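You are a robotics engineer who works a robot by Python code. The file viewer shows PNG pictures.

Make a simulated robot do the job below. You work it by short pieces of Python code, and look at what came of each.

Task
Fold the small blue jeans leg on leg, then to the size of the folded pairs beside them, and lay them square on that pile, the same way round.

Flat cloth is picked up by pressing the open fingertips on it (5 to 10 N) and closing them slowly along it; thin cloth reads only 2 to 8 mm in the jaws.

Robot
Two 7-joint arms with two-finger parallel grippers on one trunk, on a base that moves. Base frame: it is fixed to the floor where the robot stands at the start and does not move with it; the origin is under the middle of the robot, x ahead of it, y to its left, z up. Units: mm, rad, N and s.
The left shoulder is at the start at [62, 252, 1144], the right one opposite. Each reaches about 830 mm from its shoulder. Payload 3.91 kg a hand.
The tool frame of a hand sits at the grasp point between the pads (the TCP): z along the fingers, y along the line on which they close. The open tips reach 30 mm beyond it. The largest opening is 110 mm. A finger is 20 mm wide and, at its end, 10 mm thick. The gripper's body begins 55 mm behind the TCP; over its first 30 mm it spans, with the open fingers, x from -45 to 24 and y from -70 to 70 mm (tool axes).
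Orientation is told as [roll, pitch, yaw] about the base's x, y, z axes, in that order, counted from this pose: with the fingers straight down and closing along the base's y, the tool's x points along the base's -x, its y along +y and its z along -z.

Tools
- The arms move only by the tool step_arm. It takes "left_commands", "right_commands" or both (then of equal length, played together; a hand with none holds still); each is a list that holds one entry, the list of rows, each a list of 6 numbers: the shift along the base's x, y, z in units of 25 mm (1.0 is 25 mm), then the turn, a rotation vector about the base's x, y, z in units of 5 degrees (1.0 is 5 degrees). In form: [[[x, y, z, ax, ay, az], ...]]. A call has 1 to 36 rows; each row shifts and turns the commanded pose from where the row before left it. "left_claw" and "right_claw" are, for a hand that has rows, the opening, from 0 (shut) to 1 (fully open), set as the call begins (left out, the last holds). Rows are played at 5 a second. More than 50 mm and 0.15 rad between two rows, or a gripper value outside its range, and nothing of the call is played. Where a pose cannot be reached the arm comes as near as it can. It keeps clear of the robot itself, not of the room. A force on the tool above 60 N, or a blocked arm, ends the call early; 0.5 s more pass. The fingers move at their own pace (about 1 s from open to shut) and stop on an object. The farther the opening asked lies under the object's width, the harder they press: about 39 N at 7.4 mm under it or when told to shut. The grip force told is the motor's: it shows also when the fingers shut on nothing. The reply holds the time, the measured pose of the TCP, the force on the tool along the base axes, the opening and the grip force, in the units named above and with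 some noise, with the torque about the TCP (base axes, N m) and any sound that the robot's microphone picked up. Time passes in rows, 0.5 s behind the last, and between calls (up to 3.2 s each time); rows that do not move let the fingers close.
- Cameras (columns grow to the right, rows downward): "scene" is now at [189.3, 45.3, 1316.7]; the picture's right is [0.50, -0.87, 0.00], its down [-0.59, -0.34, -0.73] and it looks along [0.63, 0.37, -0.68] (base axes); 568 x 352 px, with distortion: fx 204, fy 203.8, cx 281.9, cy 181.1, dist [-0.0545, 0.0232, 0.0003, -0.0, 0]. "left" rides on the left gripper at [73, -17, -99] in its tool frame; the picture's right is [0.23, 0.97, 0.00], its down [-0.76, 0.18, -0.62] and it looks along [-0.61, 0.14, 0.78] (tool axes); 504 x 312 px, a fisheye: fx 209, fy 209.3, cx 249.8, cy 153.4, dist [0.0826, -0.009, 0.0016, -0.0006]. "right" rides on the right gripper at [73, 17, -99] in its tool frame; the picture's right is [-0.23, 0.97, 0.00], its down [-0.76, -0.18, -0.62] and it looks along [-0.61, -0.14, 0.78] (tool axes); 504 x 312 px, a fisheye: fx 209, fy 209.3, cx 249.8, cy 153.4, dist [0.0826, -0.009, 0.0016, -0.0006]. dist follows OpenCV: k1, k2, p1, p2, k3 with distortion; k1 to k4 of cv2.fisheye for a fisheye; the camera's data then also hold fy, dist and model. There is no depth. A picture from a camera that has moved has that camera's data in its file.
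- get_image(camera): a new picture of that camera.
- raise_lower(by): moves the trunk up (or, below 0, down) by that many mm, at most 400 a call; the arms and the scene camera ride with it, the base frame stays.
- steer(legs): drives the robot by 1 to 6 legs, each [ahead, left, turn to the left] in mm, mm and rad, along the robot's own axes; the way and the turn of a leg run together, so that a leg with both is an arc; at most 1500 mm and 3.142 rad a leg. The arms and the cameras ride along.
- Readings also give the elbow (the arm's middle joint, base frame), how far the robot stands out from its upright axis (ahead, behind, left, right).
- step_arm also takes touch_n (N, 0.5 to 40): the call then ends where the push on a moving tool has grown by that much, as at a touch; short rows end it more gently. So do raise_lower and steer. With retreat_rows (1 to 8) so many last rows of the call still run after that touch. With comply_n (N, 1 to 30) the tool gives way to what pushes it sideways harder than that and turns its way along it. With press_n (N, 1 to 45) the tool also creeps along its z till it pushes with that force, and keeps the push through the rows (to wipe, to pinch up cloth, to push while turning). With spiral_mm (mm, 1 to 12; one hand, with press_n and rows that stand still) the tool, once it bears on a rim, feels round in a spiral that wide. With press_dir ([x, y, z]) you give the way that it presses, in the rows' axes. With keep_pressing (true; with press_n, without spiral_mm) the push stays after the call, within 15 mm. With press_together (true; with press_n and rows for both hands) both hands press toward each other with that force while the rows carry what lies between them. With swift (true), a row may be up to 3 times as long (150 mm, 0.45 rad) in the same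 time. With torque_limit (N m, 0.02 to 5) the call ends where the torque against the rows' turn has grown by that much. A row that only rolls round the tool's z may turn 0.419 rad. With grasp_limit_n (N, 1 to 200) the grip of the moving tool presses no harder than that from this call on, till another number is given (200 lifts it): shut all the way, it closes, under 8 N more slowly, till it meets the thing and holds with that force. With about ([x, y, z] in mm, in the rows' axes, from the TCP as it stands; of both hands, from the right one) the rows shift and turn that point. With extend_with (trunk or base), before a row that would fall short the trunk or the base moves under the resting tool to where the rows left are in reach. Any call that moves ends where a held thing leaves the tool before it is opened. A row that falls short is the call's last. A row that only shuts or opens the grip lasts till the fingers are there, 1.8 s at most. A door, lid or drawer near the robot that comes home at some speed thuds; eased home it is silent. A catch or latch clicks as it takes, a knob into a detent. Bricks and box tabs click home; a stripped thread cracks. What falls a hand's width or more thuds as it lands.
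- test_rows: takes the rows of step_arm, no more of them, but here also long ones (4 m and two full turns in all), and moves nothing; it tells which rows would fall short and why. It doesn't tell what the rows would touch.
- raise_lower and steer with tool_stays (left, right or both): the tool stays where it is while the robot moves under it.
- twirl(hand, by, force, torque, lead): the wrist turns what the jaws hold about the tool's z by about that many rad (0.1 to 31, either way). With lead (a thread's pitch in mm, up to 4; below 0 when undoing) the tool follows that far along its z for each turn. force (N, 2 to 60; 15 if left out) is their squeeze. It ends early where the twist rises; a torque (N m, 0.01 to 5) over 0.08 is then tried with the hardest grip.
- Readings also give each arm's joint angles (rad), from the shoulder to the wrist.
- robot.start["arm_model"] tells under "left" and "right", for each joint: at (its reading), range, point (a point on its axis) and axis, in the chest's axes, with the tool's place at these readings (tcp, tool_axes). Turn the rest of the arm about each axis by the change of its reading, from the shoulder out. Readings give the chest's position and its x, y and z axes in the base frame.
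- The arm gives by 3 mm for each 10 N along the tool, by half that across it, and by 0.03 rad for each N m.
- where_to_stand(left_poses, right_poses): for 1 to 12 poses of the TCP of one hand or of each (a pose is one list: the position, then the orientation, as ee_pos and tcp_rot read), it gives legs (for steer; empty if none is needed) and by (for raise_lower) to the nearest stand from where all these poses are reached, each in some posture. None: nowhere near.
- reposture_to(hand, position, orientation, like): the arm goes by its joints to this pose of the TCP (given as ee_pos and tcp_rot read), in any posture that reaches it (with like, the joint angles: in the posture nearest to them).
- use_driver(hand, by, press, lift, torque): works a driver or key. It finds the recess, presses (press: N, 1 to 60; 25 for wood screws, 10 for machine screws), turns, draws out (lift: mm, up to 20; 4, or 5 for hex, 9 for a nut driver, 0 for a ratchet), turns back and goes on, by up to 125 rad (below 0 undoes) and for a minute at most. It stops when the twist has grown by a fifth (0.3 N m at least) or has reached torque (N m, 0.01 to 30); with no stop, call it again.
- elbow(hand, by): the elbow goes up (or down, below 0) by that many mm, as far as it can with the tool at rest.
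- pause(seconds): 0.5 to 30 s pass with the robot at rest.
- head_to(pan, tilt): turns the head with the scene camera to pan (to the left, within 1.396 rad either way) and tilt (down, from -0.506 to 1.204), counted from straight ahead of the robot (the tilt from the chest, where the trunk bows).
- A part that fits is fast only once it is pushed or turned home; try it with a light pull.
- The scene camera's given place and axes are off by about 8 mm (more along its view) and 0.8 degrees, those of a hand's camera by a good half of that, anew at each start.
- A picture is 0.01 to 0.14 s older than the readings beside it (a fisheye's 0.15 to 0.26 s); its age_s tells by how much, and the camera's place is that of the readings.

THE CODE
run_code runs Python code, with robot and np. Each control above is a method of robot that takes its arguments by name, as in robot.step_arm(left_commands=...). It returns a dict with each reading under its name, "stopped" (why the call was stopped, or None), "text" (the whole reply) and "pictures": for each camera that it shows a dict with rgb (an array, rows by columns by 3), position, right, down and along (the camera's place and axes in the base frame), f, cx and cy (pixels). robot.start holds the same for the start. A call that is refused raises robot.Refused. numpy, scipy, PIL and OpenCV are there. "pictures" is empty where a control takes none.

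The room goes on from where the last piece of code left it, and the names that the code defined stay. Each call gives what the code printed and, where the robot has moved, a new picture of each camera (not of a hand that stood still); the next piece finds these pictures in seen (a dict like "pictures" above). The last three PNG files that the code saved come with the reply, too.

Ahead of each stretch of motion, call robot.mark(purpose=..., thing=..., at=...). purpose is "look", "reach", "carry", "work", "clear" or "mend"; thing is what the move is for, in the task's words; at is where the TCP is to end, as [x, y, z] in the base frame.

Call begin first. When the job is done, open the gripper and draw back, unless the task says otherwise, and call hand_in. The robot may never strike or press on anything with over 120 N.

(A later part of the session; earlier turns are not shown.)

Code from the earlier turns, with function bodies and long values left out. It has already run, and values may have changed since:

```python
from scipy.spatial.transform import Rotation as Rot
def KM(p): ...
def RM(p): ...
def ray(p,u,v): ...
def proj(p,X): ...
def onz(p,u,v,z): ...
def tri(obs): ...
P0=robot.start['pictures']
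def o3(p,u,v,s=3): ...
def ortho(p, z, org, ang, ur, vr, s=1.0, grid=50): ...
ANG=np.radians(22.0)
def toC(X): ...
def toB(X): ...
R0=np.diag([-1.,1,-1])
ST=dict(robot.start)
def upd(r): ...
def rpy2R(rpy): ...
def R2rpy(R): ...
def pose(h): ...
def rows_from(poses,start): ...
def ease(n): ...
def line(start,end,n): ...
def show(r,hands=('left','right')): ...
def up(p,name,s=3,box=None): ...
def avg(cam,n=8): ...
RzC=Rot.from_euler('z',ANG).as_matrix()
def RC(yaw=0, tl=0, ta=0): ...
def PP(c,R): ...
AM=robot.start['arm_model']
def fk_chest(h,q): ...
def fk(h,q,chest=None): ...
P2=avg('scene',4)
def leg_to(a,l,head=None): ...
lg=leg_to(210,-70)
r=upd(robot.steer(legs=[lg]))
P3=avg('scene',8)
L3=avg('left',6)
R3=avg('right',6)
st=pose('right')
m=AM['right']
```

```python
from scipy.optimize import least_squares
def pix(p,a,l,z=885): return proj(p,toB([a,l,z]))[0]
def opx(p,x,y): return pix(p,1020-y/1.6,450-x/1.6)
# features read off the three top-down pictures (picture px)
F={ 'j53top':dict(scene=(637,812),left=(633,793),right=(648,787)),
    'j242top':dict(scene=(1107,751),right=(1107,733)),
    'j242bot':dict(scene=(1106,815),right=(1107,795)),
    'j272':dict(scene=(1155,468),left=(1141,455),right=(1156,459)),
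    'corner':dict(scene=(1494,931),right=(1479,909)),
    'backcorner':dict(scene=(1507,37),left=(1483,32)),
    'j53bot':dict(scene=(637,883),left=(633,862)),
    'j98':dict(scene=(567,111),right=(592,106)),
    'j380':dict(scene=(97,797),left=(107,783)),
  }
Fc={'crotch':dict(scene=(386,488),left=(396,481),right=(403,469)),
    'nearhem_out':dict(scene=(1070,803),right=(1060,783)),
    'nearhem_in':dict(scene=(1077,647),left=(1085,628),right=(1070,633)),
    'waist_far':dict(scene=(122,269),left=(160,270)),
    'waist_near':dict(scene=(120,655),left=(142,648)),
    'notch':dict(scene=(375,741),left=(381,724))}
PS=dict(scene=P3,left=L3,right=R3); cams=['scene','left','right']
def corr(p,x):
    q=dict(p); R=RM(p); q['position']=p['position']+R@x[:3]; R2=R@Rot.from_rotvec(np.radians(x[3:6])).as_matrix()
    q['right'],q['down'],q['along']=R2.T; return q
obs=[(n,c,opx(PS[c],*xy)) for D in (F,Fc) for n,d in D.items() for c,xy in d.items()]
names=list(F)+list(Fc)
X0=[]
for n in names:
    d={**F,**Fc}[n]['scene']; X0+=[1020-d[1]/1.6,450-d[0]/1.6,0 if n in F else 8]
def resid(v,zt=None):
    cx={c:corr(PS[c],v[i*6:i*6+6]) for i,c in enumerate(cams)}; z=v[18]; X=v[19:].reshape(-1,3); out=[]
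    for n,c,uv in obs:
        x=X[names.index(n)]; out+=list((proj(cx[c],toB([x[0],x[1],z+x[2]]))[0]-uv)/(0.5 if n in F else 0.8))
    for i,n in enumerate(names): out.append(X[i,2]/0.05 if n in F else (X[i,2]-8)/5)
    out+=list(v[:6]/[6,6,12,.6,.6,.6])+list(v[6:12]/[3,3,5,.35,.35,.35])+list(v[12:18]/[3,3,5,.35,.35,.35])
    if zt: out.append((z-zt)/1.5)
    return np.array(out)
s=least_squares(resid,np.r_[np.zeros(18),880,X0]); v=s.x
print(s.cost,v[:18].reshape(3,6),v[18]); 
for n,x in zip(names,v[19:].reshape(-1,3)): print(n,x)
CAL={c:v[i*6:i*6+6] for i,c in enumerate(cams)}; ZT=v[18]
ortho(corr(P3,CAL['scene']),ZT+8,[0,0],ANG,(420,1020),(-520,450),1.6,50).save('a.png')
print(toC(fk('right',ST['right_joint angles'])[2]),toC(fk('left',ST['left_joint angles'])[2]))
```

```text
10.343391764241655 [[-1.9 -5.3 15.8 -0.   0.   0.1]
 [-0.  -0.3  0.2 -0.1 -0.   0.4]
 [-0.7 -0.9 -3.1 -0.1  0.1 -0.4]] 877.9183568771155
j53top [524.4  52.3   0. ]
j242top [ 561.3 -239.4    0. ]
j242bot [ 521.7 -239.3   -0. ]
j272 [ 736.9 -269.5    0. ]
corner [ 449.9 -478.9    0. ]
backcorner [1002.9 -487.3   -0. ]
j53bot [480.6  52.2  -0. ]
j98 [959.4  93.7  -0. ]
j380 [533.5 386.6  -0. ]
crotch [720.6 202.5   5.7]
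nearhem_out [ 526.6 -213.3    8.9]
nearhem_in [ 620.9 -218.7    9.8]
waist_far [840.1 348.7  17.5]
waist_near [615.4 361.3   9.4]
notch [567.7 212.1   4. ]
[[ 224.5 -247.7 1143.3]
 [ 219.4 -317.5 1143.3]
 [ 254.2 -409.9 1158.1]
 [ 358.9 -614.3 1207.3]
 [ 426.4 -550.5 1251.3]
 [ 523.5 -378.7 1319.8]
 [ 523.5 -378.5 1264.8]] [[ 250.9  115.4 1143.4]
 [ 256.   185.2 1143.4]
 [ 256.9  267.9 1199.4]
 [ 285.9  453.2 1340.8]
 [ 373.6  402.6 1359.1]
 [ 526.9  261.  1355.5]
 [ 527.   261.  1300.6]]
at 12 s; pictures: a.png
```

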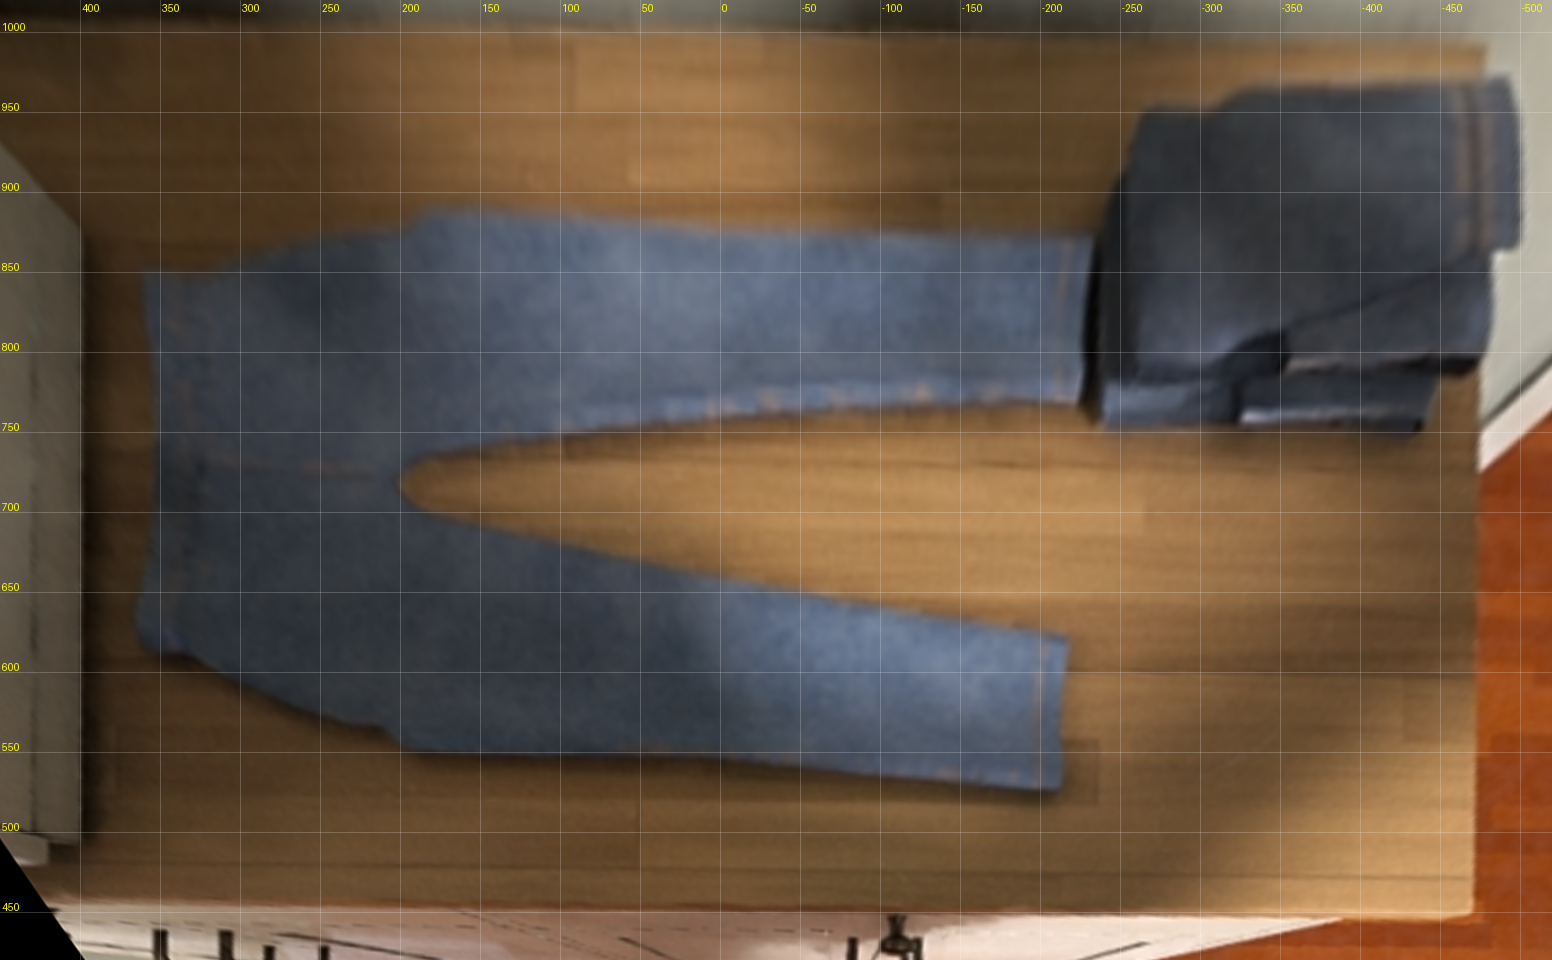

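```python
def ik_path(h,q,poses,chest=None,sub=3):
    q=np.array(q,float); lim=np.array(AM[h]['range']); out=[]
    for p,R in poses:
        for it in range(12):
            pp,RR,pts,axs=fk(h,q,chest)
            e=np.r_[(p-pp)/1000,Rot.from_matrix(R@RR.T).as_rotvec()*0.3]
            J=np.r_[np.cross(axs,(pp-pts)/1000).T,axs.T*0.3]
            q=np.clip(q+J.T@np.linalg.solve(J@J.T+1e-5*np.eye(6),e),lim[:,0],lim[:,1])
        pp,RR,pts,axs=fk(h,q,chest); out.append((q.copy(),np.linalg.norm(pp-p),pts))
    return out
ch0=(np.array(robot.start['chest position']),np.array(robot.start['chest axes']).T)
s0=(np.array(robot.start['right_ee_pos']),rpy2R(robot.start['right_tcp_rot']))
o=ik_path('right',robot.start['right_joint angles'],line(s0,(np.array([370.,-290,1130]),R0),12),ch0)
print(np.array2string(o[-1][0],precision=2),o[-1][2][3],'actual [2.372, 1.117, -1.363, 2.155, -1.138, 1.902, -2.016] [222.1, -538.0, 1207.1]')
def box_d(P,lo,hi): return np.linalg.norm(np.maximum(np.maximum(lo-P,P-hi),0),axis=-1)
def oven_d(pts,p):
    C=toC(np.vstack([pts[[1,3,4,5]],p])); res=[]
    for i in range(4):
        S_=C[i]+np.linspace(0,1,15)[:,None]*(C[i+1]-C[i])
        res.append(min(box_d(S_,np.array([478,400,878]),np.array([880,900,1240])).min(),box_d(S_,np.array([430,430,900]),np.array([480,460,1090])).min()))
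    return np.array(res)
def turned(th):
    x,y,_=ST['robot x, y, heading']; Rz=Rot.from_euler('z',th).as_matrix(); c=np.array([x,y,0])
    return (c+Rz@(np.array(ST['chest position'])-c),Rz@np.array(ST['chest axes']).T)
ch=turned(0.09)
for h,path in [('left',[([828,318,960],RC(90,20,0)),([828,318,908],RC(90,20,0)),([790,318,985],RC(90,20,0)),([725,320,1000],RC(90,20,15)),([660,325,970],RC(90,20,30)),([625,328,915],RC(90,20,45))]),
               ('right',[([857,-200,960],RC(-90,15,0)),([857,-200,908],RC(-90,15,0)),([790,-198,1020],RC(-90,15,0)),([700,-193,1050],RC(-90,15,15)),([600,-188,1000],RC(-90,15,30)),([540,-185,915],RC(-90,15,35))])]:
    q=ST[h+'_joint angles']; cur=fk(h,q,ch)[:2]
    for c,R in path:
        ps=line(cur,(toB(c),R),12); o=ik_path(h,q,ps,ch); q=o[-1][0]; cur=ps[-1]
        print(h,c,np.array2string(q,precision=2),'err',round(max(x[1] for x in o),1),'elbow',toC(o[-1][2][3]),'oven',np.min([oven_d(x[2],pp[0]) for x,pp in zip(o,ps)],0))
```

```text
[ 2.14  1.08 -1.09  2.15 -1.18  2.01 -1.96] [ 240.9 -532.1 1178.8] actual [2.372, 1.117, -1.363, 2.155, -1.138, 1.902, -2.016] [222.1, -538.0, 1207.1]
left [828, 318, 960] [-0.9   2.57  1.04  0.96  1.65 -1.48  1.98] err 47.0 elbow [ 520.3  356.2 1192.1] oven [40.2 40.2 43.7 82. ]
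left [828, 318, 908] [-1.15  2.57  1.44  0.93  1.31 -1.57  1.98] err 40.1 elbow [ 525.7  353.1 1128.4] oven [44.8 44.8 46.3 82. ]
left [790, 318, 985] [-1.04  2.47  1.5   1.21  1.33 -1.74  2.07] err 26.9 elbow [ 508.7  380.2 1162.6] oven [19.8 19.8 42.8 82. ]
left [725, 320, 1000] [-1.01  2.16  1.52  1.79  1.2  -1.64  2.3 ] err 0.0 elbow [ 438.6  454.6 1163.9] oven [ 0.  0.  0. 80.]
left [660, 325, 970] [-1.09  1.89  1.48  2.21  0.91 -1.47  2.48] err 0.0 elbow [ 361.7  500.2 1144.2] oven [41.8  0.   0.  75. ]
left [625, 328, 915] [-1.15  1.74  1.21  2.39  0.38 -1.23  2.72] err 0.0 elbow [ 310.5  516.5 1129.8] oven [97.3 30.9 10.  72. ]
right [857, -200, 960] [ 2.03  0.27 -1.58  0.75 -1.33  1.45 -1.1 ] err 0.0 elbow [ 571.9 -367.5 1144.4] oven [741.5 747.7 649.1 600. ]
right [857, -200, 908] [ 1.95  0.26 -1.6   0.72 -1.35  1.37 -1.13] err 0.0 elbow [ 571.6 -363.6 1117.9] oven [740.1 745.2 649.1 600. ]
right [790, -198, 1020] [ 2.14  0.5  -1.57  1.25 -1.31  1.47 -0.8 ] err 0.0 elbow [ 549.8 -439.1 1176.2] oven [741.7 748.  647.1 598. ]
right [700, -193, 1050] [ 2.24  0.74 -1.58  1.89 -1.53  1.31 -0.35] err 0.0 elbow [ 505.4 -511.1 1197.6] oven [750.3 794.6 640.5 593. ]
right [600, -188, 1000] [ 2.19  0.85 -1.68  2.45 -2.05  1.3   0.2 ] err 0.0 elbow [ 486.2 -538.1 1178.4] oven [750.3 833.5 630.6 588. ]
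right [540, -185, 915] [ 1.95  0.79 -1.88  2.51 -2.58  1.45  0.49] err 46.2 elbow [ 498.5 -525.  1114.4] oven [750.3 825.9 624.2 585. ]
at 12 s; pictures: none, as the robot has not moved
```

```python
g=robot.get_image(camera='scene'); print({k:g[k] for k in g if k in('time','left_ee_pos','right_ee_pos','robot x, y, heading')})
def ik_all(h,p,R,chest,n=150,seed=0):
    rng=np.random.default_rng(seed); lim=np.array(AM[h]['range']); sols=[]
    for i in range(n):
        q=rng.uniform(lim[:,0],lim[:,1]); o=ik_path(h,q,[(p,R)]*3,chest)[-1]
        pp,RR,_,_=fk(h,o[0],chest)
        if o[1]<1 and np.linalg.norm(Rot.from_matrix(RR@R.T).as_rotvec())<0.01: sols.append(o)
    return sols
for c,R in [([828,318,908],RC(90,20,0)),([725,320,1000],RC(90,20,15)),([625,328,915],RC(90,20,45))]:
    so=ik_all('left',toB(c),R,ch,120); so=[s for s in so if s[0][1]<1.57]; so.sort(key=lambda s:-s[2][3][2]); print(c,len(so))
    for s_ in so[::max(1,len(so)//10)]: print('  ',np.array2string(s_[0],precision=2),toC(s_[2][3]),oven_d(s_[2],toB(c)))
```

```text
{}
[828, 318, 908] 54
   [ 2.3  -0.16  2.57  0.92  0.3   0.98 -1.77] [ 559.9  160.3 1208.1] [231.1 219.  146.9  82. ]
   [ 2.29 -0.17  2.53  0.92 -2.8  -0.99  1.35] [ 560.   156.9 1205.8] [233.3 221.9 147.   82. ]
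   [ 2.3   0.34 -2.57  0.92 -1.1   1.2  -1.21] [ 545.8  293.4 1204.9] [106.6 106.6 107.5  82. ]
   [ 2.25  0.4  -2.38  0.92  1.86 -1.28  1.97] [ 542.9  308.8 1190.9] [91.2 91.2 94.6 82. ]
   [ 2.18  0.46 -2.17  0.92  1.68 -1.37  1.99] [ 539.7  322.4 1172.3] [77.6 77.6 83.3 82. ]
   [ 1.87  0.52 -1.42  0.92 -2.05  1.67 -1.21] [ 531.2  336.9 1099.3] [63.1 63.1 71.1 82. ]
   [ 1.66 -0.26  0.89  0.92  1.91  1.6  -2.09] [ 546.8  133.4 1042.8] [249.6 241.6 146.9  82. ]
   [ 1.59 -0.19  0.67  0.92 -1.03 -1.7   1.1 ] [ 543.2  151.4 1024.4] [238.3 226.5 147.   82. ]
   [ 1.55 -0.14  0.53  0.92  2.25  1.75 -2.01] [ 540.9  164.8 1015.1] [228.9 215.3 146.9  82. ]
   [ 1.5   0.01  0.17  0.92 -0.51 -1.87  1.28] [ 535.2  206.9 1000.4] [193.1 180.1 147.   82. ]
   [ 1.49  0.11 -0.03  0.92  2.86  1.91 -1.76] [532.5 232.3 999.8] [167.7 158.7 146.9  82. ]
[725, 320, 1000] 36
   [ 2.78 -0.39  2.57  1.79 -2.35 -0.5   0.77] [ 481.9   85.5 1340.2] [287.8 270.5 142.5  80. ]
   [ 2.78  0.72 -2.57  1.79 -1.56  1.12 -0.75] [ 437.3  402.7 1303.5] [75.4 44.  44.1 80. ]
   [ 2.67  0.82 -2.37  1.79 -1.66  1.26 -0.76] [ 436.1  425.2 1270.2] [51.7 13.  16.7 80. ]
   [ 2.63  0.85 -2.31  1.79  1.46 -1.3   2.38] [ 435.9  430.6 1260. ] [46.6  4.  11.8 80. ]
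   [ 2.02  0.98 -1.48  1.79 -1.99  1.7  -0.87] [ 439.9  454.4 1145.2] [38.1  0.   0.  80. ]
   [ 1.79  0.94 -1.17  1.79  1.03 -1.84  2.2 ] [ 443.5  448.6 1103.8] [13.8  0.   0.  80. ]
   [ 1.53  0.83 -0.78  1.79 -2.32  2.01 -1.08] [ 450.5  426.8 1047. ] [ 3.2  0.  14.6 80. ]
   [ 1.42 -0.4   0.6   1.79 -1.02 -1.85  0.62] [505.8  81.9 983.8] [284.7 267.2 142.6  80. ]
   [ 1.39 -0.37  0.56  1.79  2.16  1.88 -2.5 ] [505.   90.2 977. ] [280.9 261.1 142.7  80. ]
   [ 1.36 -0.31  0.49  1.79 -0.92 -1.94  0.68] [503.3 106.8 965.3] [272.3 248.9 142.7  80. ]
   [ 1.32 -0.24  0.4   1.79 -0.83 -2.01  0.75] [500.8 128.9 952.9] [258.8 232.8 142.7  80. ]
   [ 1.32 -0.24  0.4   1.79 -0.83 -2.01  0.75] [500.8 129.2 952.8] [258.6 232.6 142.7  80. ]
[625, 328, 915] 48
   [ 2.56 -0.37  2.57  2.39 -0.29 -1.02 -1.2 ] [ 520.7   91.4 1282. ] [277.5 244.5 117.7  72. ]
   [ 2.54 -0.4   2.54  2.39  2.84  1.03  1.98] [ 520.9   82.1 1274.2] [281.8 251.1 117.8  72. ]
   [ 2.56  1.3  -2.57  2.39 -2.77  1.17 -0.26] [ 330.8  509.8 1174.7] [137.1  48.8  28.1  72. ]
   [ 2.56  1.3  -2.57  2.39  0.37 -1.17  2.88] [ 330.7  509.8 1174.6] [137.2  48.9  28.1  72. ]
   [ 2.31  1.37 -2.28  2.39  0.38 -1.2   2.79] [ 319.   514.6 1149.6] [134.9  44.6  24.1  72. ]
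   [ 1.63  1.41 -1.55  2.39  0.38 -1.25  2.66] [ 303.6  516.9 1112.7] [137.9  51.   30.2  72. ]
   [ 1.03  1.37 -0.9   2.39  0.38 -1.3   2.54] [ 291.2  514.5 1079.5] [146.3  59.7  36.8  72. ]
   [ 0.52  1.13 -0.27  2.39  0.35 -1.41  2.25] [266.8 489.7 996.2] [165.8  76.8  54.2  72. ]
   [ 0.43  0.77 -0.02  2.39  0.28 -1.53  1.88] [253.2 423.5 903.7] [176.9  96.   84.8  72. ]
   [ 0.73 -0.35  0.56  2.39 -0.16 -1.61  0.64] [345.8  93.5 844.4] [310.4 252.9 117.9  72. ]
   [ 0.66 -0.24  0.48  2.39 -0.11 -1.63  0.77] [328.  127.1 829.5] [307.7 234.4 117.9  72. ]
   [ 0.5   0.22  0.23  2.39  0.08 -1.64  1.3 ] [274.1 271.1 821.4] [235.3 166.4 117.9  72. ]
at 12 s; pictures: none, as the robot has not moved
```

```python
def chest_at(a,l,head):
    x,y,h=ST['robot x, y, heading']; Rz=Rot.from_euler('z',head-h).as_matrix()
    return (toB([a,l,0])+Rz@(np.array(ST['chest position'])-[x,y,0]),Rz@np.array(ST['chest axes']).T)
HEAD=np.radians(22.7); AX=-3.66   # fold axis: far side turned to the right
def RC2(yaw,tl=0,ta=0,az=AX): return Rot.from_euler('z',np.radians(az)).as_matrix()@RC(yaw,tl,ta)
print(RzC.T@RC2(90)*100)
chF=chest_at(172,-70,HEAD); chB=chest_at(12,-72,HEAD)
cL=np.array([842,288,965.]); RL=RC2(90,17)
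so=[s for s in ik_all('left',toB(cL),RL,chF,150) if s[0][1]<1.57 and s[0][5]<0 and s[0][2]<-1.5]; so.sort(key=lambda s:s[0][2])
for s_ in so: print(np.array2string(s_[0],precision=2),toC(s_[2][3]),oven_d(s_[2],toB(cL)))
qT=min(so,key=lambda s:abs(s[0][2]+2.3))[0]; q0=np.array(ST['left_joint angles'])
for s_ in np.linspace(0,1,11):
    p,R,pts,_=fk('left',q0+(qT-q0)*s_,chB); print(round(s_,1),'tcp',toC(p),'elbow',toC(pts[3]),oven_d(pts,p),'z',RzC.T@R[:,2])
```

```text
[[  -6.4  -99.8    0. ]
 [ -99.8    6.4    0. ]
 [   0.     0.  -100. ]]
[ 2.37  0.31 -2.55  0.85  2.14 -1.28  1.8 ] [ 543.2  271.3 1228.2] [128.7 128.7 129.2 112. ]
[ 2.32  0.36 -2.38  0.85  1.97 -1.35  1.83] [ 542.2  284.8 1215.8] [115.2 115.2 117.6 112. ]
[ 2.31  0.38 -2.32  0.85  1.92 -1.37  1.84] [ 541.9  288.4 1211.6] [111.6 111.6 114.5 112. ]
[ 2.27  0.4  -2.21  0.85  1.82 -1.41  1.86] [ 541.4  295.  1202.8] [105. 105. 109. 112.]
[ 2.26  0.41 -2.18  0.85  1.79 -1.43  1.86] [ 541.3  296.7 1200.1] [103.3 103.3 107.5 112. ]
[ 2.24  0.43 -2.1   0.85  1.72 -1.46  1.87] [ 541.   300.6 1193.2] [ 99.4  99.4 104.1 112. ]
[ 2.16  0.46 -1.9   0.85  1.56 -1.54  1.87] [ 540.5  307.8 1175.6] [ 92.2  92.2  98.  112. ]
0.0 tcp [ 336.1  279.2 1165.6] elbow [  78.8  449.4 1340.8] [402.4 329.7 219.4 186.3] z [ 0.  0. -1.]
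0.1 tcp [ 358.4  335.5 1150. ] elbow [  60.6  482.9 1283.8] [395.6 327.3 164.7 132.8] z [ 0.1 -0.2 -1. ]
0.2 tcp [ 382.   376.6 1110. ] elbow [  62.8  504.4 1222.4] [380.6 314.  125.   74.5] z [ 0.1 -0.4 -0.9]
0.3 tcp [ 411.6  392.  1053.6] elbow [  85.5  513.1 1164.6] [353.7 269.1  88.3  27.8] z [ 0.1 -0.5 -0.8]
0.4 tcp [446.9 379.1 992.3] elbow [ 125.7  508.8 1118. ] [309.5 215.8  44.7   0. ] z [ 0.1 -0.6 -0.8]
0.5 tcp [483.6 344.5 936.9] elbow [ 177.7  492.2 1088.3] [254.3 156.8   0.    0. ] z [-0.  -0.7 -0.8]
0.6 tcp [517.8 302.2 893.7] elbow [ 234.7  464.8 1078.6] [195.4  94.2   0.    0. ] z [-0.1 -0.6 -0.8]
0.7 tcp [550.2 267.8 866.9] elbow [ 289.2  428.4 1089.2] [140.8  40.4   5.1  38.6] z [-0.2 -0.5 -0.9]
0.8 tcp [586.1 253.5 862.1] elbow [ 335.   385.2 1117.9] [108.7  47.7  34.6  91.5] z [-0.2 -0.3 -0.9]
0.9 tcp [630.8 262.3 890.1] elbow [ 366.9  337.3 1160.5] [127.6  68.9  68.9 134.5] z [-0.1 -0.  -1. ]
1.0 tcp [682. 286. 965.] elbow [ 381.9  286.4 1211.6] [148.8 116.3 116.5 114. ] z [ 0.   0.3 -1. ]
at 12 s; pictures: none, as the robot has not moved
```

```python
def eval_path(q0,qT,chest,h='left',n=21):
    P=[];D=[];Z=[]
    for s_ in np.linspace(0,1,n):
        p,R,pts,_=fk(h,q0+(qT-q0)*s_,chest); P.append(p)
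        d=oven_d(pts,p)-[70,55,55,70]; D.append(d.min()); Z.append(p[2])
    P=np.array(P); u=(P[-1]-P[0])/np.linalg.norm(P[-1]-P[0]); dev=np.linalg.norm(np.cross(P-P[0],u),axis=1).max()
    return min(D),min(Z),min(P[0,2],P[-1,2])-min(Z),dev
res=[]
chB=chest_at(12,-72,HEAD)
for a_,l_,z_ in [(a_,l_,z_) for a_ in (450,560,660) for l_ in (50,150,250) for z_ in (1050,1150,1250)]:
    R=RC2(90,17)
    for j3 in (-2.4,-1.9,-1.4):
        qs=np.array([2.4,0.5,j3,1.2,1.9,-1.35,1.9]); o=ik_path('left',qs,[(toB([a_,l_,z_]),R)]*4,chB)[-1]
        if o[1]<1 and o[0][1]<1.5: res.append((eval_path(q0,o[0],chB),(a_,l_,z_),o[0]))
res.sort(key=lambda r:-r[0][0])
for r_ in res[:45]: print(np.array(r_[0]),r_[1],np.array2string(r_[2],precision=2))
```

```text
[  28.9 1021.2   28.8   72.1] (450, 250, 1050) [ 2.96  0.77 -2.47  2.05  1.88 -1.41  2.43]
[  28.  1027.    23.    84.2] (450, 250, 1050) [ 2.76  0.9  -2.19  2.05  1.77 -1.6   2.48]
[  27.9 1030.3   19.7   95.3] (450, 250, 1050) [ 2.49  0.97 -1.85  2.05  1.67 -1.79  2.51]
[  27.6 1032.8   17.2   69.8] (450, 150, 1050) [ 2.87  0.51 -2.33  2.01  2.01 -1.35  2.61]
[  26.5 1036.5   13.5   79.8] (450, 150, 1050) [ 2.71  0.62 -2.11  2.01  1.9  -1.53  2.69]
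[  26.5 1036.2   13.8   90.5] (450, 150, 1050) [ 2.5   0.69 -1.86  2.01  1.79 -1.72  2.74]
[  21.4 1089.3   60.7   92.4] (450, 250, 1150) [ 2.65  0.92 -1.77  1.91  1.83 -1.96  2.43]
[  19.2 1095.9   54.1   73.1] (450, 150, 1150) [ 2.85  0.61 -2.02  1.88  2.05 -1.72  2.57]
[  18.6 1085.7   64.3   85.1] (450, 250, 1150) [ 2.9   0.86 -2.09  1.91  1.93 -1.79  2.37]
[  18.5 1093.7   56.3   79.3] (450, 150, 1150) [ 2.65  0.66 -1.76  1.88  1.95 -1.88  2.65]
[  18.2 1084.7   65.3   82.5] (450, 250, 1150) [ 2.97  0.83 -2.19  1.91  1.96 -1.73  2.35]
[  17.1 1097.5   52.5   68.9] (450, 150, 1150) [ 2.97  0.55 -2.18  1.88  2.13 -1.61  2.51]
[  15.4 1043.     7.    69.4] (450, 50, 1050) [ 2.79  0.27 -2.19  1.88  2.11 -1.36  2.74]
[  13.  1045.6    4.4   89.4] (450, 50, 1050) [ 2.5   0.4  -1.84  1.88  1.89 -1.66  2.88]
[  12.8 1045.4    4.6   78.8] (450, 50, 1050) [ 2.66  0.34 -2.03  1.88  2.   -1.5   2.82]
[   8.8 1128.6   37.    72.9] (450, 150, 1250) [ 2.84  0.58 -1.79  1.65  2.08 -2.01  2.49]
[   8.6 1127.6   38.    72.2] (450, 150, 1250) [ 2.95  0.55 -1.94  1.65  2.15 -1.92  2.44]
[   8.6 1127.4   38.2   72.1] (450, 150, 1250) [ 2.97  0.55 -1.97  1.65  2.16 -1.91  2.43]
[   7.5 1122.6   43.    81.5] (450, 250, 1250) [ 2.96  0.78 -1.95  1.68  2.   -2.01  2.27]
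[   7.3 1122.3   43.3   81.1] (450, 250, 1250) [ 2.97  0.78 -1.97  1.68  2.01 -2.    2.26]
[   7.3 1122.3   43.3   81.1] (450, 250, 1250) [ 2.97  0.78 -1.97  1.68  2.01 -2.    2.26]
[   4.7 1105.9   44.1   72.4] (450, 50, 1150) [ 2.8   0.35 -1.94  1.75  2.14 -1.68  2.7 ]
[   4.3 1110.2   39.8   66.1] (450, 50, 1150) [ 2.92  0.29 -2.1   1.75  2.25 -1.57  2.61]
[   1.9 1100.1   49.9   79.9] (450, 50, 1150) [ 2.64  0.39 -1.75  1.75  2.03 -1.83  2.78]
[  -6.5 1131.7   33.9   82.5] (450, 50, 1250) [ 2.77  0.33 -1.69  1.51  2.13 -2.01  2.65]
[  -7.3 1132.8   32.8   75.8] (450, 50, 1250) [ 2.96  0.29 -1.95  1.51  2.28 -1.85  2.53]
[  -7.3 1132.6   33.    77.7] (450, 50, 1250) [ 2.9   0.3  -1.87  1.51  2.23 -1.9   2.57]
[ -32.9 1004.5   45.5   97.7] (560, 150, 1050) [ 2.68  0.39 -2.3   1.55  2.   -1.43  2.36]
[-36.3 992.9  57.1  96.5] (560, 250, 1050) [ 2.73  0.59 -2.39  1.59  1.92 -1.42  2.21]
[ -36.8 1009.5   40.5  109.3] (560, 150, 1050) [ 2.55  0.47 -2.08  1.55  1.85 -1.57  2.42]
[ -40.6 1001.9   48.1  105.5] (560, 250, 1050) [ 2.58  0.69 -2.13  1.59  1.76 -1.58  2.25]
[ -41.9 1015.6   34.4  117.9] (560, 50, 1050) [ 2.51  0.23 -2.03  1.42  1.93 -1.59  2.52]
[ -42.4 1011.3   38.7  121.4] (560, 150, 1050) [ 2.4   0.53 -1.85  1.55  1.71 -1.72  2.45]
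[ -44.8 1013.3   36.7  106.5] (560, 50, 1050) [ 2.62  0.17 -2.21  1.42  2.07 -1.47  2.47]
[ -45.3 1008.4   41.6  118.5] (560, 250, 1050) [ 2.4   0.75 -1.85  1.59  1.61 -1.74  2.27]
[ -48.9 1062.6   87.4  115.7] (560, 150, 1150) [ 2.67  0.44 -2.01  1.41  1.94 -1.75  2.31]
[ -50.1 1060.1   89.9  105.5] (560, 150, 1150) [ 2.81  0.37 -2.25  1.41  2.1  -1.61  2.24]
[ -51. 1014.   36.  129.] (560, 50, 1050) [ 2.4   0.28 -1.85  1.42  1.79 -1.71  2.56]
[ -53.7 1047.4  102.6  110.7] (560, 250, 1150) [ 2.86  0.55 -2.34  1.45  2.02 -1.6   2.08]
[ -54.5 1062.2   87.8  126.9] (560, 250, 1150) [ 2.54  0.69 -1.79  1.45  1.7  -1.91  2.17]
[ -55.5 1066.9   83.1  113.3] (560, 50, 1150) [ 2.74  0.15 -2.16  1.27  2.17 -1.65  2.34]
[ -56.1 1064.1   85.9  125.4] (560, 150, 1150) [ 2.53  0.48 -1.78  1.41  1.79 -1.89  2.35]
[ -57.7 1055.8   94.2  116.3] (560, 250, 1150) [ 2.71  0.65 -2.06  1.45  1.85 -1.76  2.14]
[ -58.2 1065.8   84.2  123.7] (560, 50, 1150) [ 2.63  0.2  -1.96  1.27  2.01 -1.76  2.41]
[ -64.6 1064.2   85.8  133.2] (560, 50, 1150) [ 2.52  0.24 -1.77  1.27  1.87 -1.88  2.46]
at 12 s; pictures: none, as the robot has not moved
```

```python
AF,LF=172,-75
chF=chest_at(AF,LF,HEAD)
for cT in ([835,270,1010],[825,240,1030],[800,220,1050]):
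  for j3 in (-2.35,-2.0):
    o=ik_path('left',np.array([2.4,0.4,j3,1.0,1.9,-1.35,1.9]),[(toB(cT),RC2(90,17))]*4,chF)[-1]
    print(cT,np.array2string(o[0],precision=2),round(o[1],1),toC(o[2][3]),oven_d(o[2],toB(cT)))
    for a0,l0 in [(140,-200),(140,-240),(100,-200),(100,-240)]:
        print('     ',a0,l0,np.array(eval_path(q0,o[0],chest_at(a0,l0,HEAD))))
ortho(P0['right'],0,[0,0],ANG,(-900,700),(-1800,300),0.5,100).save('a.png')
```

```text
[835, 270, 1010] [ 2.4   0.37 -2.33  0.91  1.95 -1.43  1.86] 0.0 [ 534.4  282.7 1240.5] [117.3 117.3 124.6 130. ]
      140 -200 [-35.5 897.6 112.4 151.9]
      140 -240 [  4.5 897.6 112.4 151.9]
      100 -200 [-35.5 897.6 112.4 151.9]
      100 -240 [  4.5 897.6 112.4 151.9]
[835, 270, 1010] [ 2.35  0.41 -2.17  0.91  1.81 -1.5   1.88] 0.0 [ 534.9  292.9 1226.2] [107.1 107.1 116.  130. ]
      140 -200 [-38.5 909.1 100.9 143.8]
      140 -240 [  1.5 909.1 100.9 143.8]
      100 -200 [-38.5 909.1 100.9 143.8]
      100 -240 [  1.5 909.1 100.9 143.8]
[825, 240, 1030] [ 2.46  0.35 -2.32  0.98  1.96 -1.46  1.94] 0.0 [ 530.4  276.3 1258. ] [125.  125.  140.1 160. ]
      140 -200 [-25.9 922.3 107.7 142.8]
      140 -240 [ 14.1 922.3 107.7 142.8]
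      100 -200 [-25.9 922.3 107.7 142.8]
      100 -240 [ 14.1 922.3 107.7 142.8]
[825, 240, 1030] [ 2.4   0.4  -2.16  0.98  1.82 -1.53  1.96] 0.0 [ 532.   287.6 1242.2] [112.4 112.4 130.  160. ]
      140 -200 [-29.2 932.5  97.5 143. ]
      140 -240 [ 10.8 932.5  97.5 143. ]
      100 -200 [-29.2 932.5  97.5 143. ]
      100 -240 [ 10.8 932.5  97.5 143. ]
[800, 220, 1050] [ 2.54  0.38 -2.31  1.14  1.97 -1.47  2.04] 0.0 [ 516.7  285.  1282.2] [122.5 122.5 145.8 180. ]
      140 -200 [-10.5 955.9  94.1 125.8]
      140 -240 [ 28.3 955.9  94.1 125.8]
      100 -200 [-10.5 955.9  94.1 125.8]
      100 -240 [ 29.5 955.9  94.1 125.8]
[800, 220, 1050] [ 2.47  0.43 -2.15  1.14  1.83 -1.56  2.06] 0.0 [ 520.   298.3 1263.1] [104.3 104.3 132.2 180. ]
      140 -200 [-13.9 964.6  85.4 133.5]
      140 -240 [ 25.3 964.6  85.4 133.5]
      100 -200 [-13.9 964.6  85.4 133.5]
      100 -240 [ 26.1 964.6  85.4 133.5]
at 12 s; pictures: a.png
```

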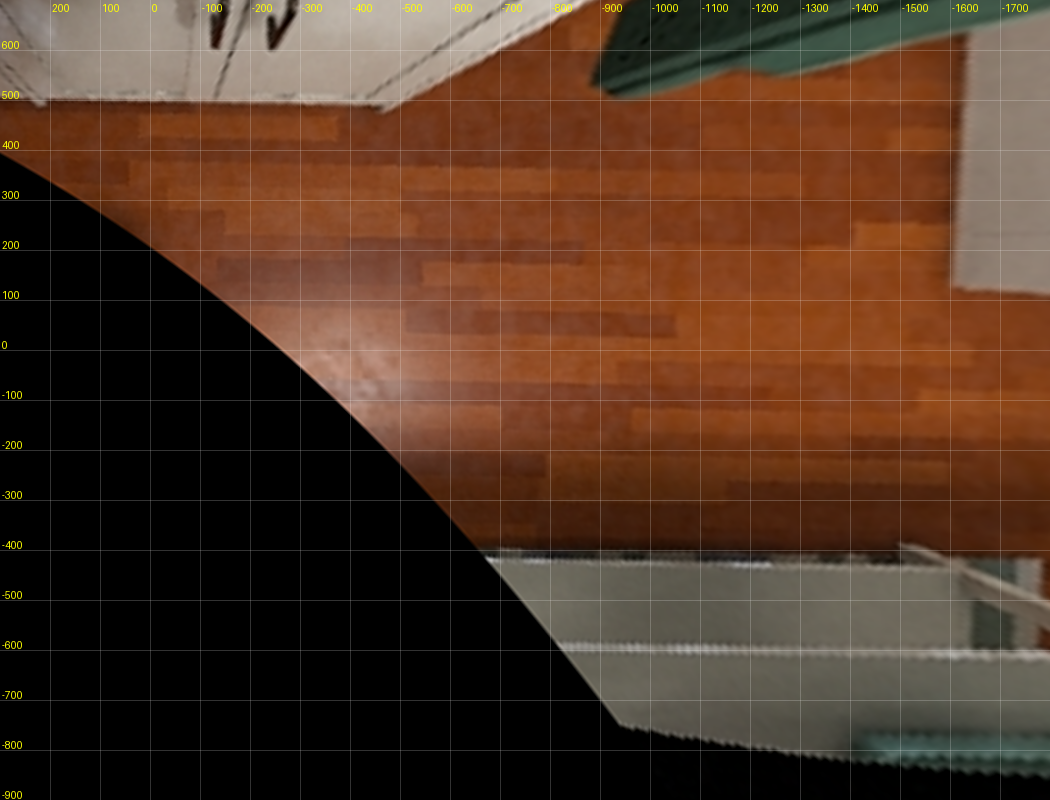

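```python
A1,L1=140,-240
ch1=chest_at(A1,L1,HEAD)
cU=np.array([A1+548,L1+215,1050.])
o=ik_path('left',np.array([2.68,0.39,-2.3,1.55,2.0,-1.43,2.36]),[(toB(cU),RC2(90,17))]*4,ch1)[-1]; qU=o[0]
ev=eval_path(np.array(ST['left_joint angles']),qU,ch1); print(np.array2string(qU,precision=2),o[1],np.array(ev))
pF,RF,ptsF,_=fk('left',qU,chF); print('at final stand',toC(pF),toC(ptsF[3]),oven_d(ptsF,pF))
if ev[0]>25:
    lg=leg_to(A1,L1,HEAD); print(lg)
    robot.mark(purpose='reach',thing='small blue jeans (room for the left arm to unfold beside the oven)',at=toB([A1+330,L1+350,1166]).tolist())
    r=upd(robot.steer(legs=[lg])); show(r); x,y,h=r['robot x, y, heading']; print(toC([x,y,0]),np.degrees(h))
    P4=avg('scene',8); up(P4,'a.png',8,(220,70,400,170))
```

```text
[ 2.68  0.37 -2.29  1.55  2.01 -1.43  2.37] 4.62671908852022e-13 [  60.3 1005.2   44.8   98.2]
at final stand [ 720.  140. 1050.] [ 496.1  281.7 1320.3] [142.8 142.9 184.6 260. ]
[-27.683397511435086, -180.67415406128094, 0.08818974020271281]
stopped: None t 14.3
left C [ 463.2  107.8 1165.5] rpy [ 0.  -0.1 23. ] F [-0.1, 0.2, 0.1] gap 109.9 0.0 elbowC [ 205.5  276.  1340.8]
right C [ 516.8 -528.7 1129.8] rpy [ 0.1  0.1 23.2] F [0.0, -0.1, -0.4] gap 109.9 0.1 elbowC [ 374.2 -779.9 1206.9]
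[ 140.4 -245.2    0. ] 23.20479070279834
at 14 s; pictures: scene, right, left, a.png
```

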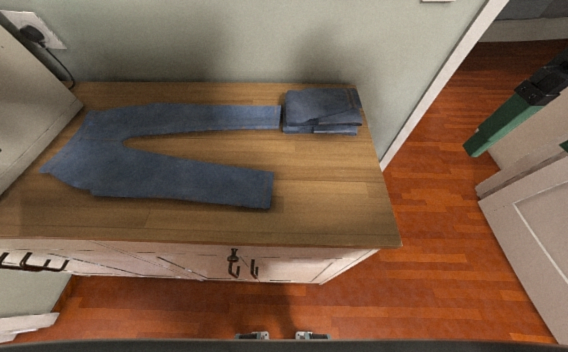

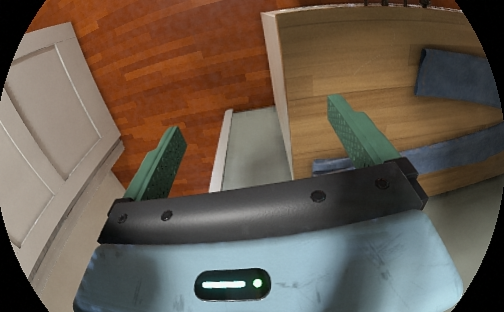

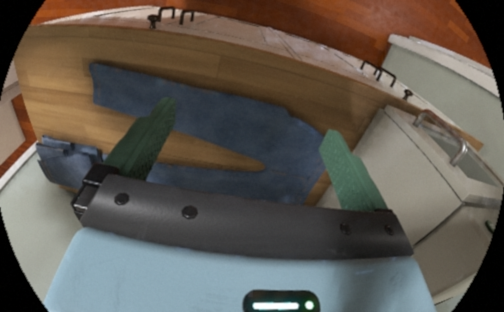

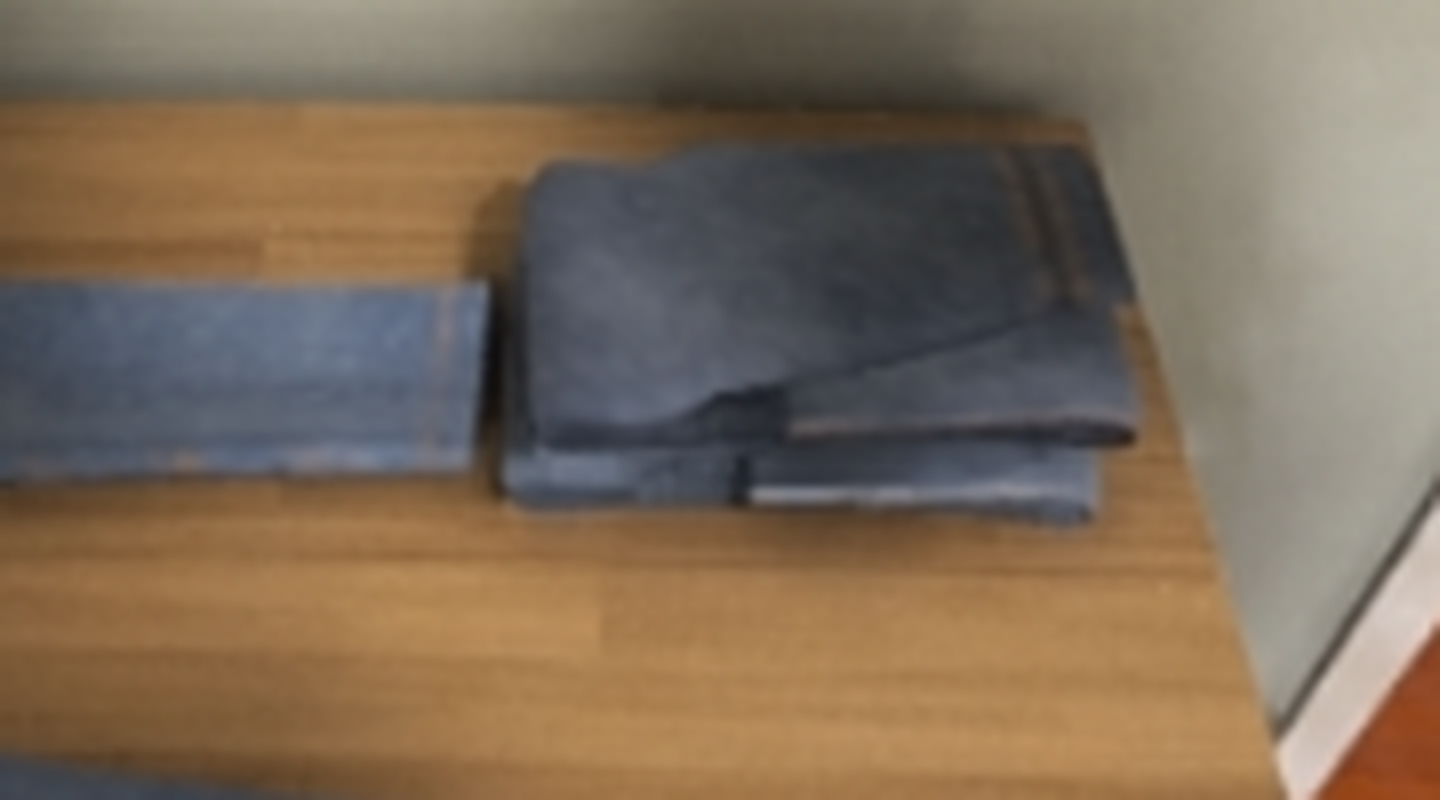

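```python
L4=avg('left',6); R4=avg('right',6)
pU,RU,_,_=fk('left',qU)
robot.mark(purpose='reach',thing='waist end of the far leg of the small blue jeans',at=pU.tolist())
r=upd(robot.reposture_to(hand='left',position=pU.tolist(),orientation=R2rpy(RU).tolist(),like=qU.tolist()))
print(r['text']); show(r)
pF,RF,ptsF,_=fk('left',ST['left_joint angles'],chF); print('at final stand',toC(pF),toC(ptsF[3]),oven_d(ptsF,pF))
```

```text
time: 19.9
left_ee_pos: [648.1, 231.5, 1049.9]
left_tcp_rot: [-0.002, -0.295, 1.892]
left_wrist_force: [-0.1, -0.1, -0.1]
left_wrist_torque: [0.02, -0.02, -0.01]
left_finger_gap: 109.9
left_finger_force: 0.1
left_joint angles: [2.644, 0.403, -2.232, 1.546, 1.96, -1.468, 2.388]
left_elbow: [387.1, 286.0, 1309.8]
right_ee_pos: [677.6, -297.7, 1129.7]
right_tcp_rot: [0.003, 0.0, 0.405]
right_wrist_force: [-0.2, -0.4, -0.2]
right_wrist_torque: [0.05, -0.02, 0.01]
right_finger_gap: 109.9
right_finger_force: 0.1
right_joint angles: [2.372, 1.115, -1.361, 2.154, -1.138, 1.902, -2.014]
right_elbow: [639.1, -582.9, 1206.9]
trunk travel left (down, up): [-406.0, 108.0]
robot x, y, heading: [222.0, -175.2, 0.405]
stands out: [620.0, 290.0, 440.0, 610.0]
chest position: [264.6, -157.8, 1152.1]
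chest axes: [[0.826, 0.3508, -0.4412], [-0.3909, 0.9204, -0.0001], [0.4061, 0.1725, 0.8974]]
head pan, tilt: [-0.002, 0.998]
stops so far: 1
stopped: None t 19.9
left C [ 687.6  -28.1 1049.9] rpy [ -0.1 -16.9 108.4] F [-0.1, -0.1, -0.1] gap 109.9 0.1 elbowC [ 466.1  120.2 1309.8]
right C [ 516.7 -529.9 1129.7] rpy [ 0.2  0.  23.2] F [-0.2, -0.4, -0.2] gap 109.9 0.1 elbowC [ 374.2 -779.9 1206.9]
at final stand [ 720.5  140.9 1050.2] [ 499.   289.7 1310.7] [131.1 131.1 176.4 259.1]
at 20 s; pictures: scene, left
```

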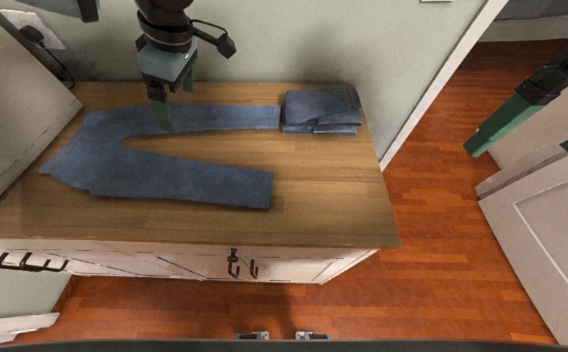

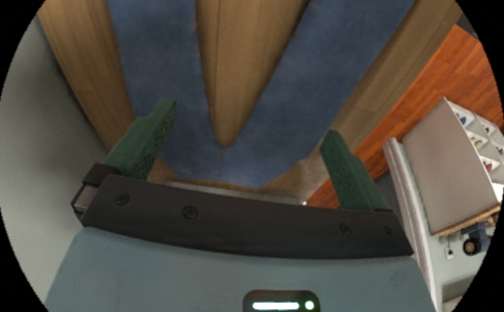

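```python
L5=avg('left',6)
lg=leg_to(169,-84,np.radians(23.0)); print(lg)
robot.mark(purpose='reach',thing='far leg of the small blue jeans',at=toB([718,135,1050]).tolist())
r=upd(robot.steer(legs=[lg])); show(r); x,y,h=r['robot x, y, heading']; print(toC([x,y,0]),np.degrees(h))
def cam(c,n=6): return corr(avg(c,n),CAL[c])
L6=cam('left'); R6=cam('right'); P6=cam('scene')
ortho(L6,ZT+12,[0,0],ANG,(500,950),(-100,450),2.4,25).save('a.png')
```

```text
[31.90010940122239, 161.02143084710082, -0.0035742720413042273]
stopped: None t 22.3
left C [ 716.   132.8 1049.9] rpy [  0.  -16.9 108.4] F [0.2, 0.2, 0.2] gap 109.9 0.1 elbowC [ 494.6  281.3 1310.1]
right C [ 545.4 -368.9 1130. ] rpy [ 0.1  0.1 23.2] F [0.2, -0.3, -0.5] gap 109.9 0.1 elbowC [ 402.3 -619.  1206.9]
[174.6 -85.4   0. ] 23.09019914377218
at 22 s; pictures: scene, right, left, a.png
```

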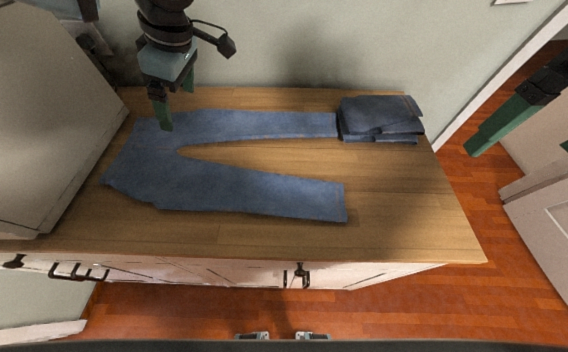

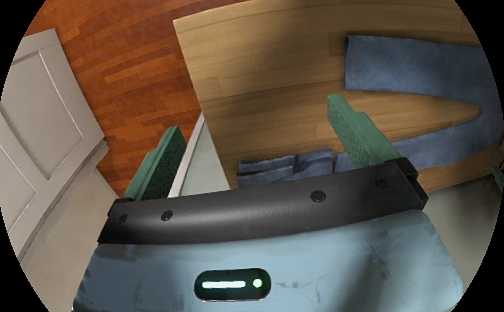

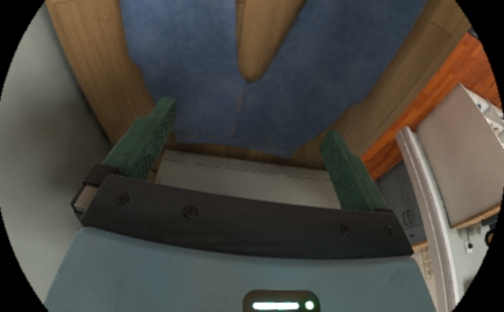

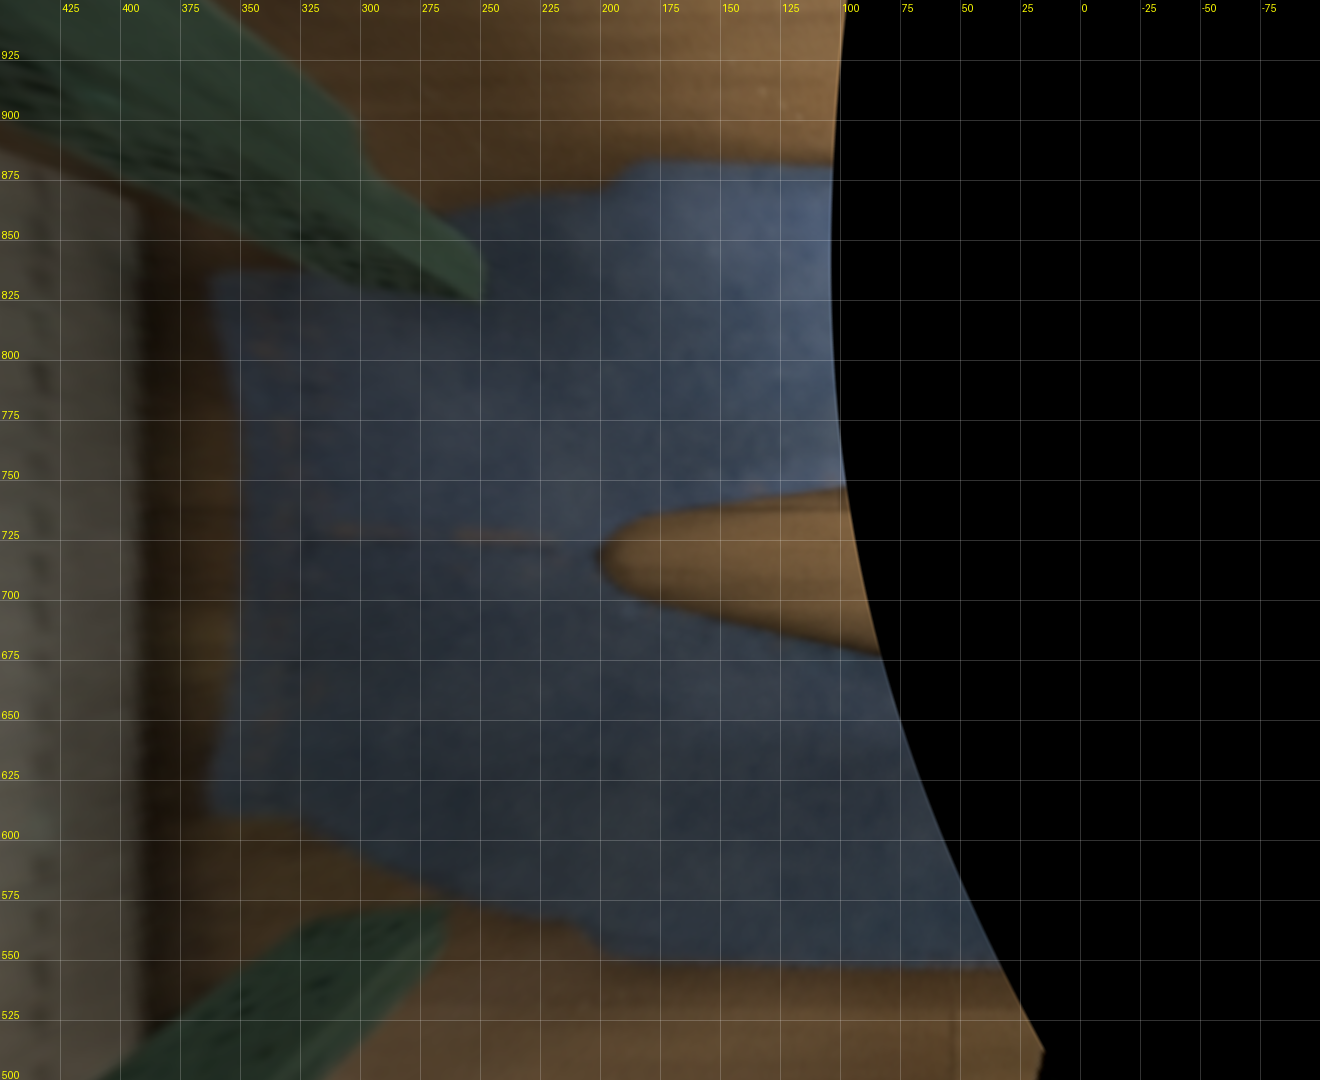

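```python
def curve(start,via,end,n):
    # smooth quadratic path, via = control point (base frame)
    p0,Ra=start;p1,Rb=end; rv=Rot.from_matrix(Rb@Ra.T).as_rotvec()
    return [((1-s)**2*p0+2*s*(1-s)*via+s*s*p1,Rot.from_rotvec(rv*s).as_matrix()@Ra) for s in ease(n)]
def both(pl=None,pr=None,test=False,starts=None,**kw):
    a={}
    if pl is not None: a['left_commands']=[rows_from(pl,(starts or {}).get('left',pose('left')))]
    if pr is not None: a['right_commands']=[rows_from(pr,(starts or {}).get('right',pose('right')))]
    if test: return robot.test_rows(**a)['text']
    r=upd(robot.step_arm(**a,**kw)); show(r); return r
def arm_clear():
    p,R,pts,_=fk('left',ST['left_joint angles']); print('left q',np.array2string(np.array(ST['left_joint angles']),precision=2),'oven',oven_d(pts,p),'right q',np.array2string(np.array(ST['right_joint angles']),precision=2),'chest',toC(ST['chest position']))
RLp=RC2(90,17); RRp=RC2(-90,6)
hl=toB([840,284,955]); hr=toB([856,-190,955])
pl=curve(pose('left'),toB([835,250,1030]),(hl,RLp),18); pr=curve(pose('right'),toB([790,-190,1100]),(hr,RRp),18)
t=both(pl,pr,test=True); print(t)
if 'every row' in t:
    robot.mark(purpose='reach',thing='outer seam of the far leg of the small blue jeans',at=hr.tolist())
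    r=both(pl,pr,left_claw=42/110,right_claw=42/110); arm_clear()
    L7=cam('left'); R7=cam('right')
    ortho(L7,ZT+12,[0,0],ANG,(720,940),(170,420),4,25).save('a.png'); ortho(R7,ZT+12,[0,0],ANG,(720,960),(-350,-80),4,25).save('b.png'); up(R7,'c.png')
```

```text
every row is in reach
stopped: None t 26.3
left C [839.9 284.5 954.9] rpy [ -0.2 -16.9 108.5] F [-0.1, 0.0, 0.2] gap 41.8 0.1 elbowC [ 537.4  286.4 1190. ]
right C [ 855.9 -190.2  955. ] rpy [  0.2   6.  -71.7] F [0.1, 0.0, -0.4] gap 41.8 0.0 elbowC [ 571.7 -333.5 1148. ]
left q [ 2.23  0.42 -2.15  0.82  1.76 -1.42  1.84] oven [114.  114.  115.3 115.8] right q [ 2.05  0.1  -1.64  0.59 -1.42  1.49 -1.  ] chest [ 214.8  -84.7 1151.8]
at 26 s; pictures: scene, right, left, a.png, b.png, c.png
```

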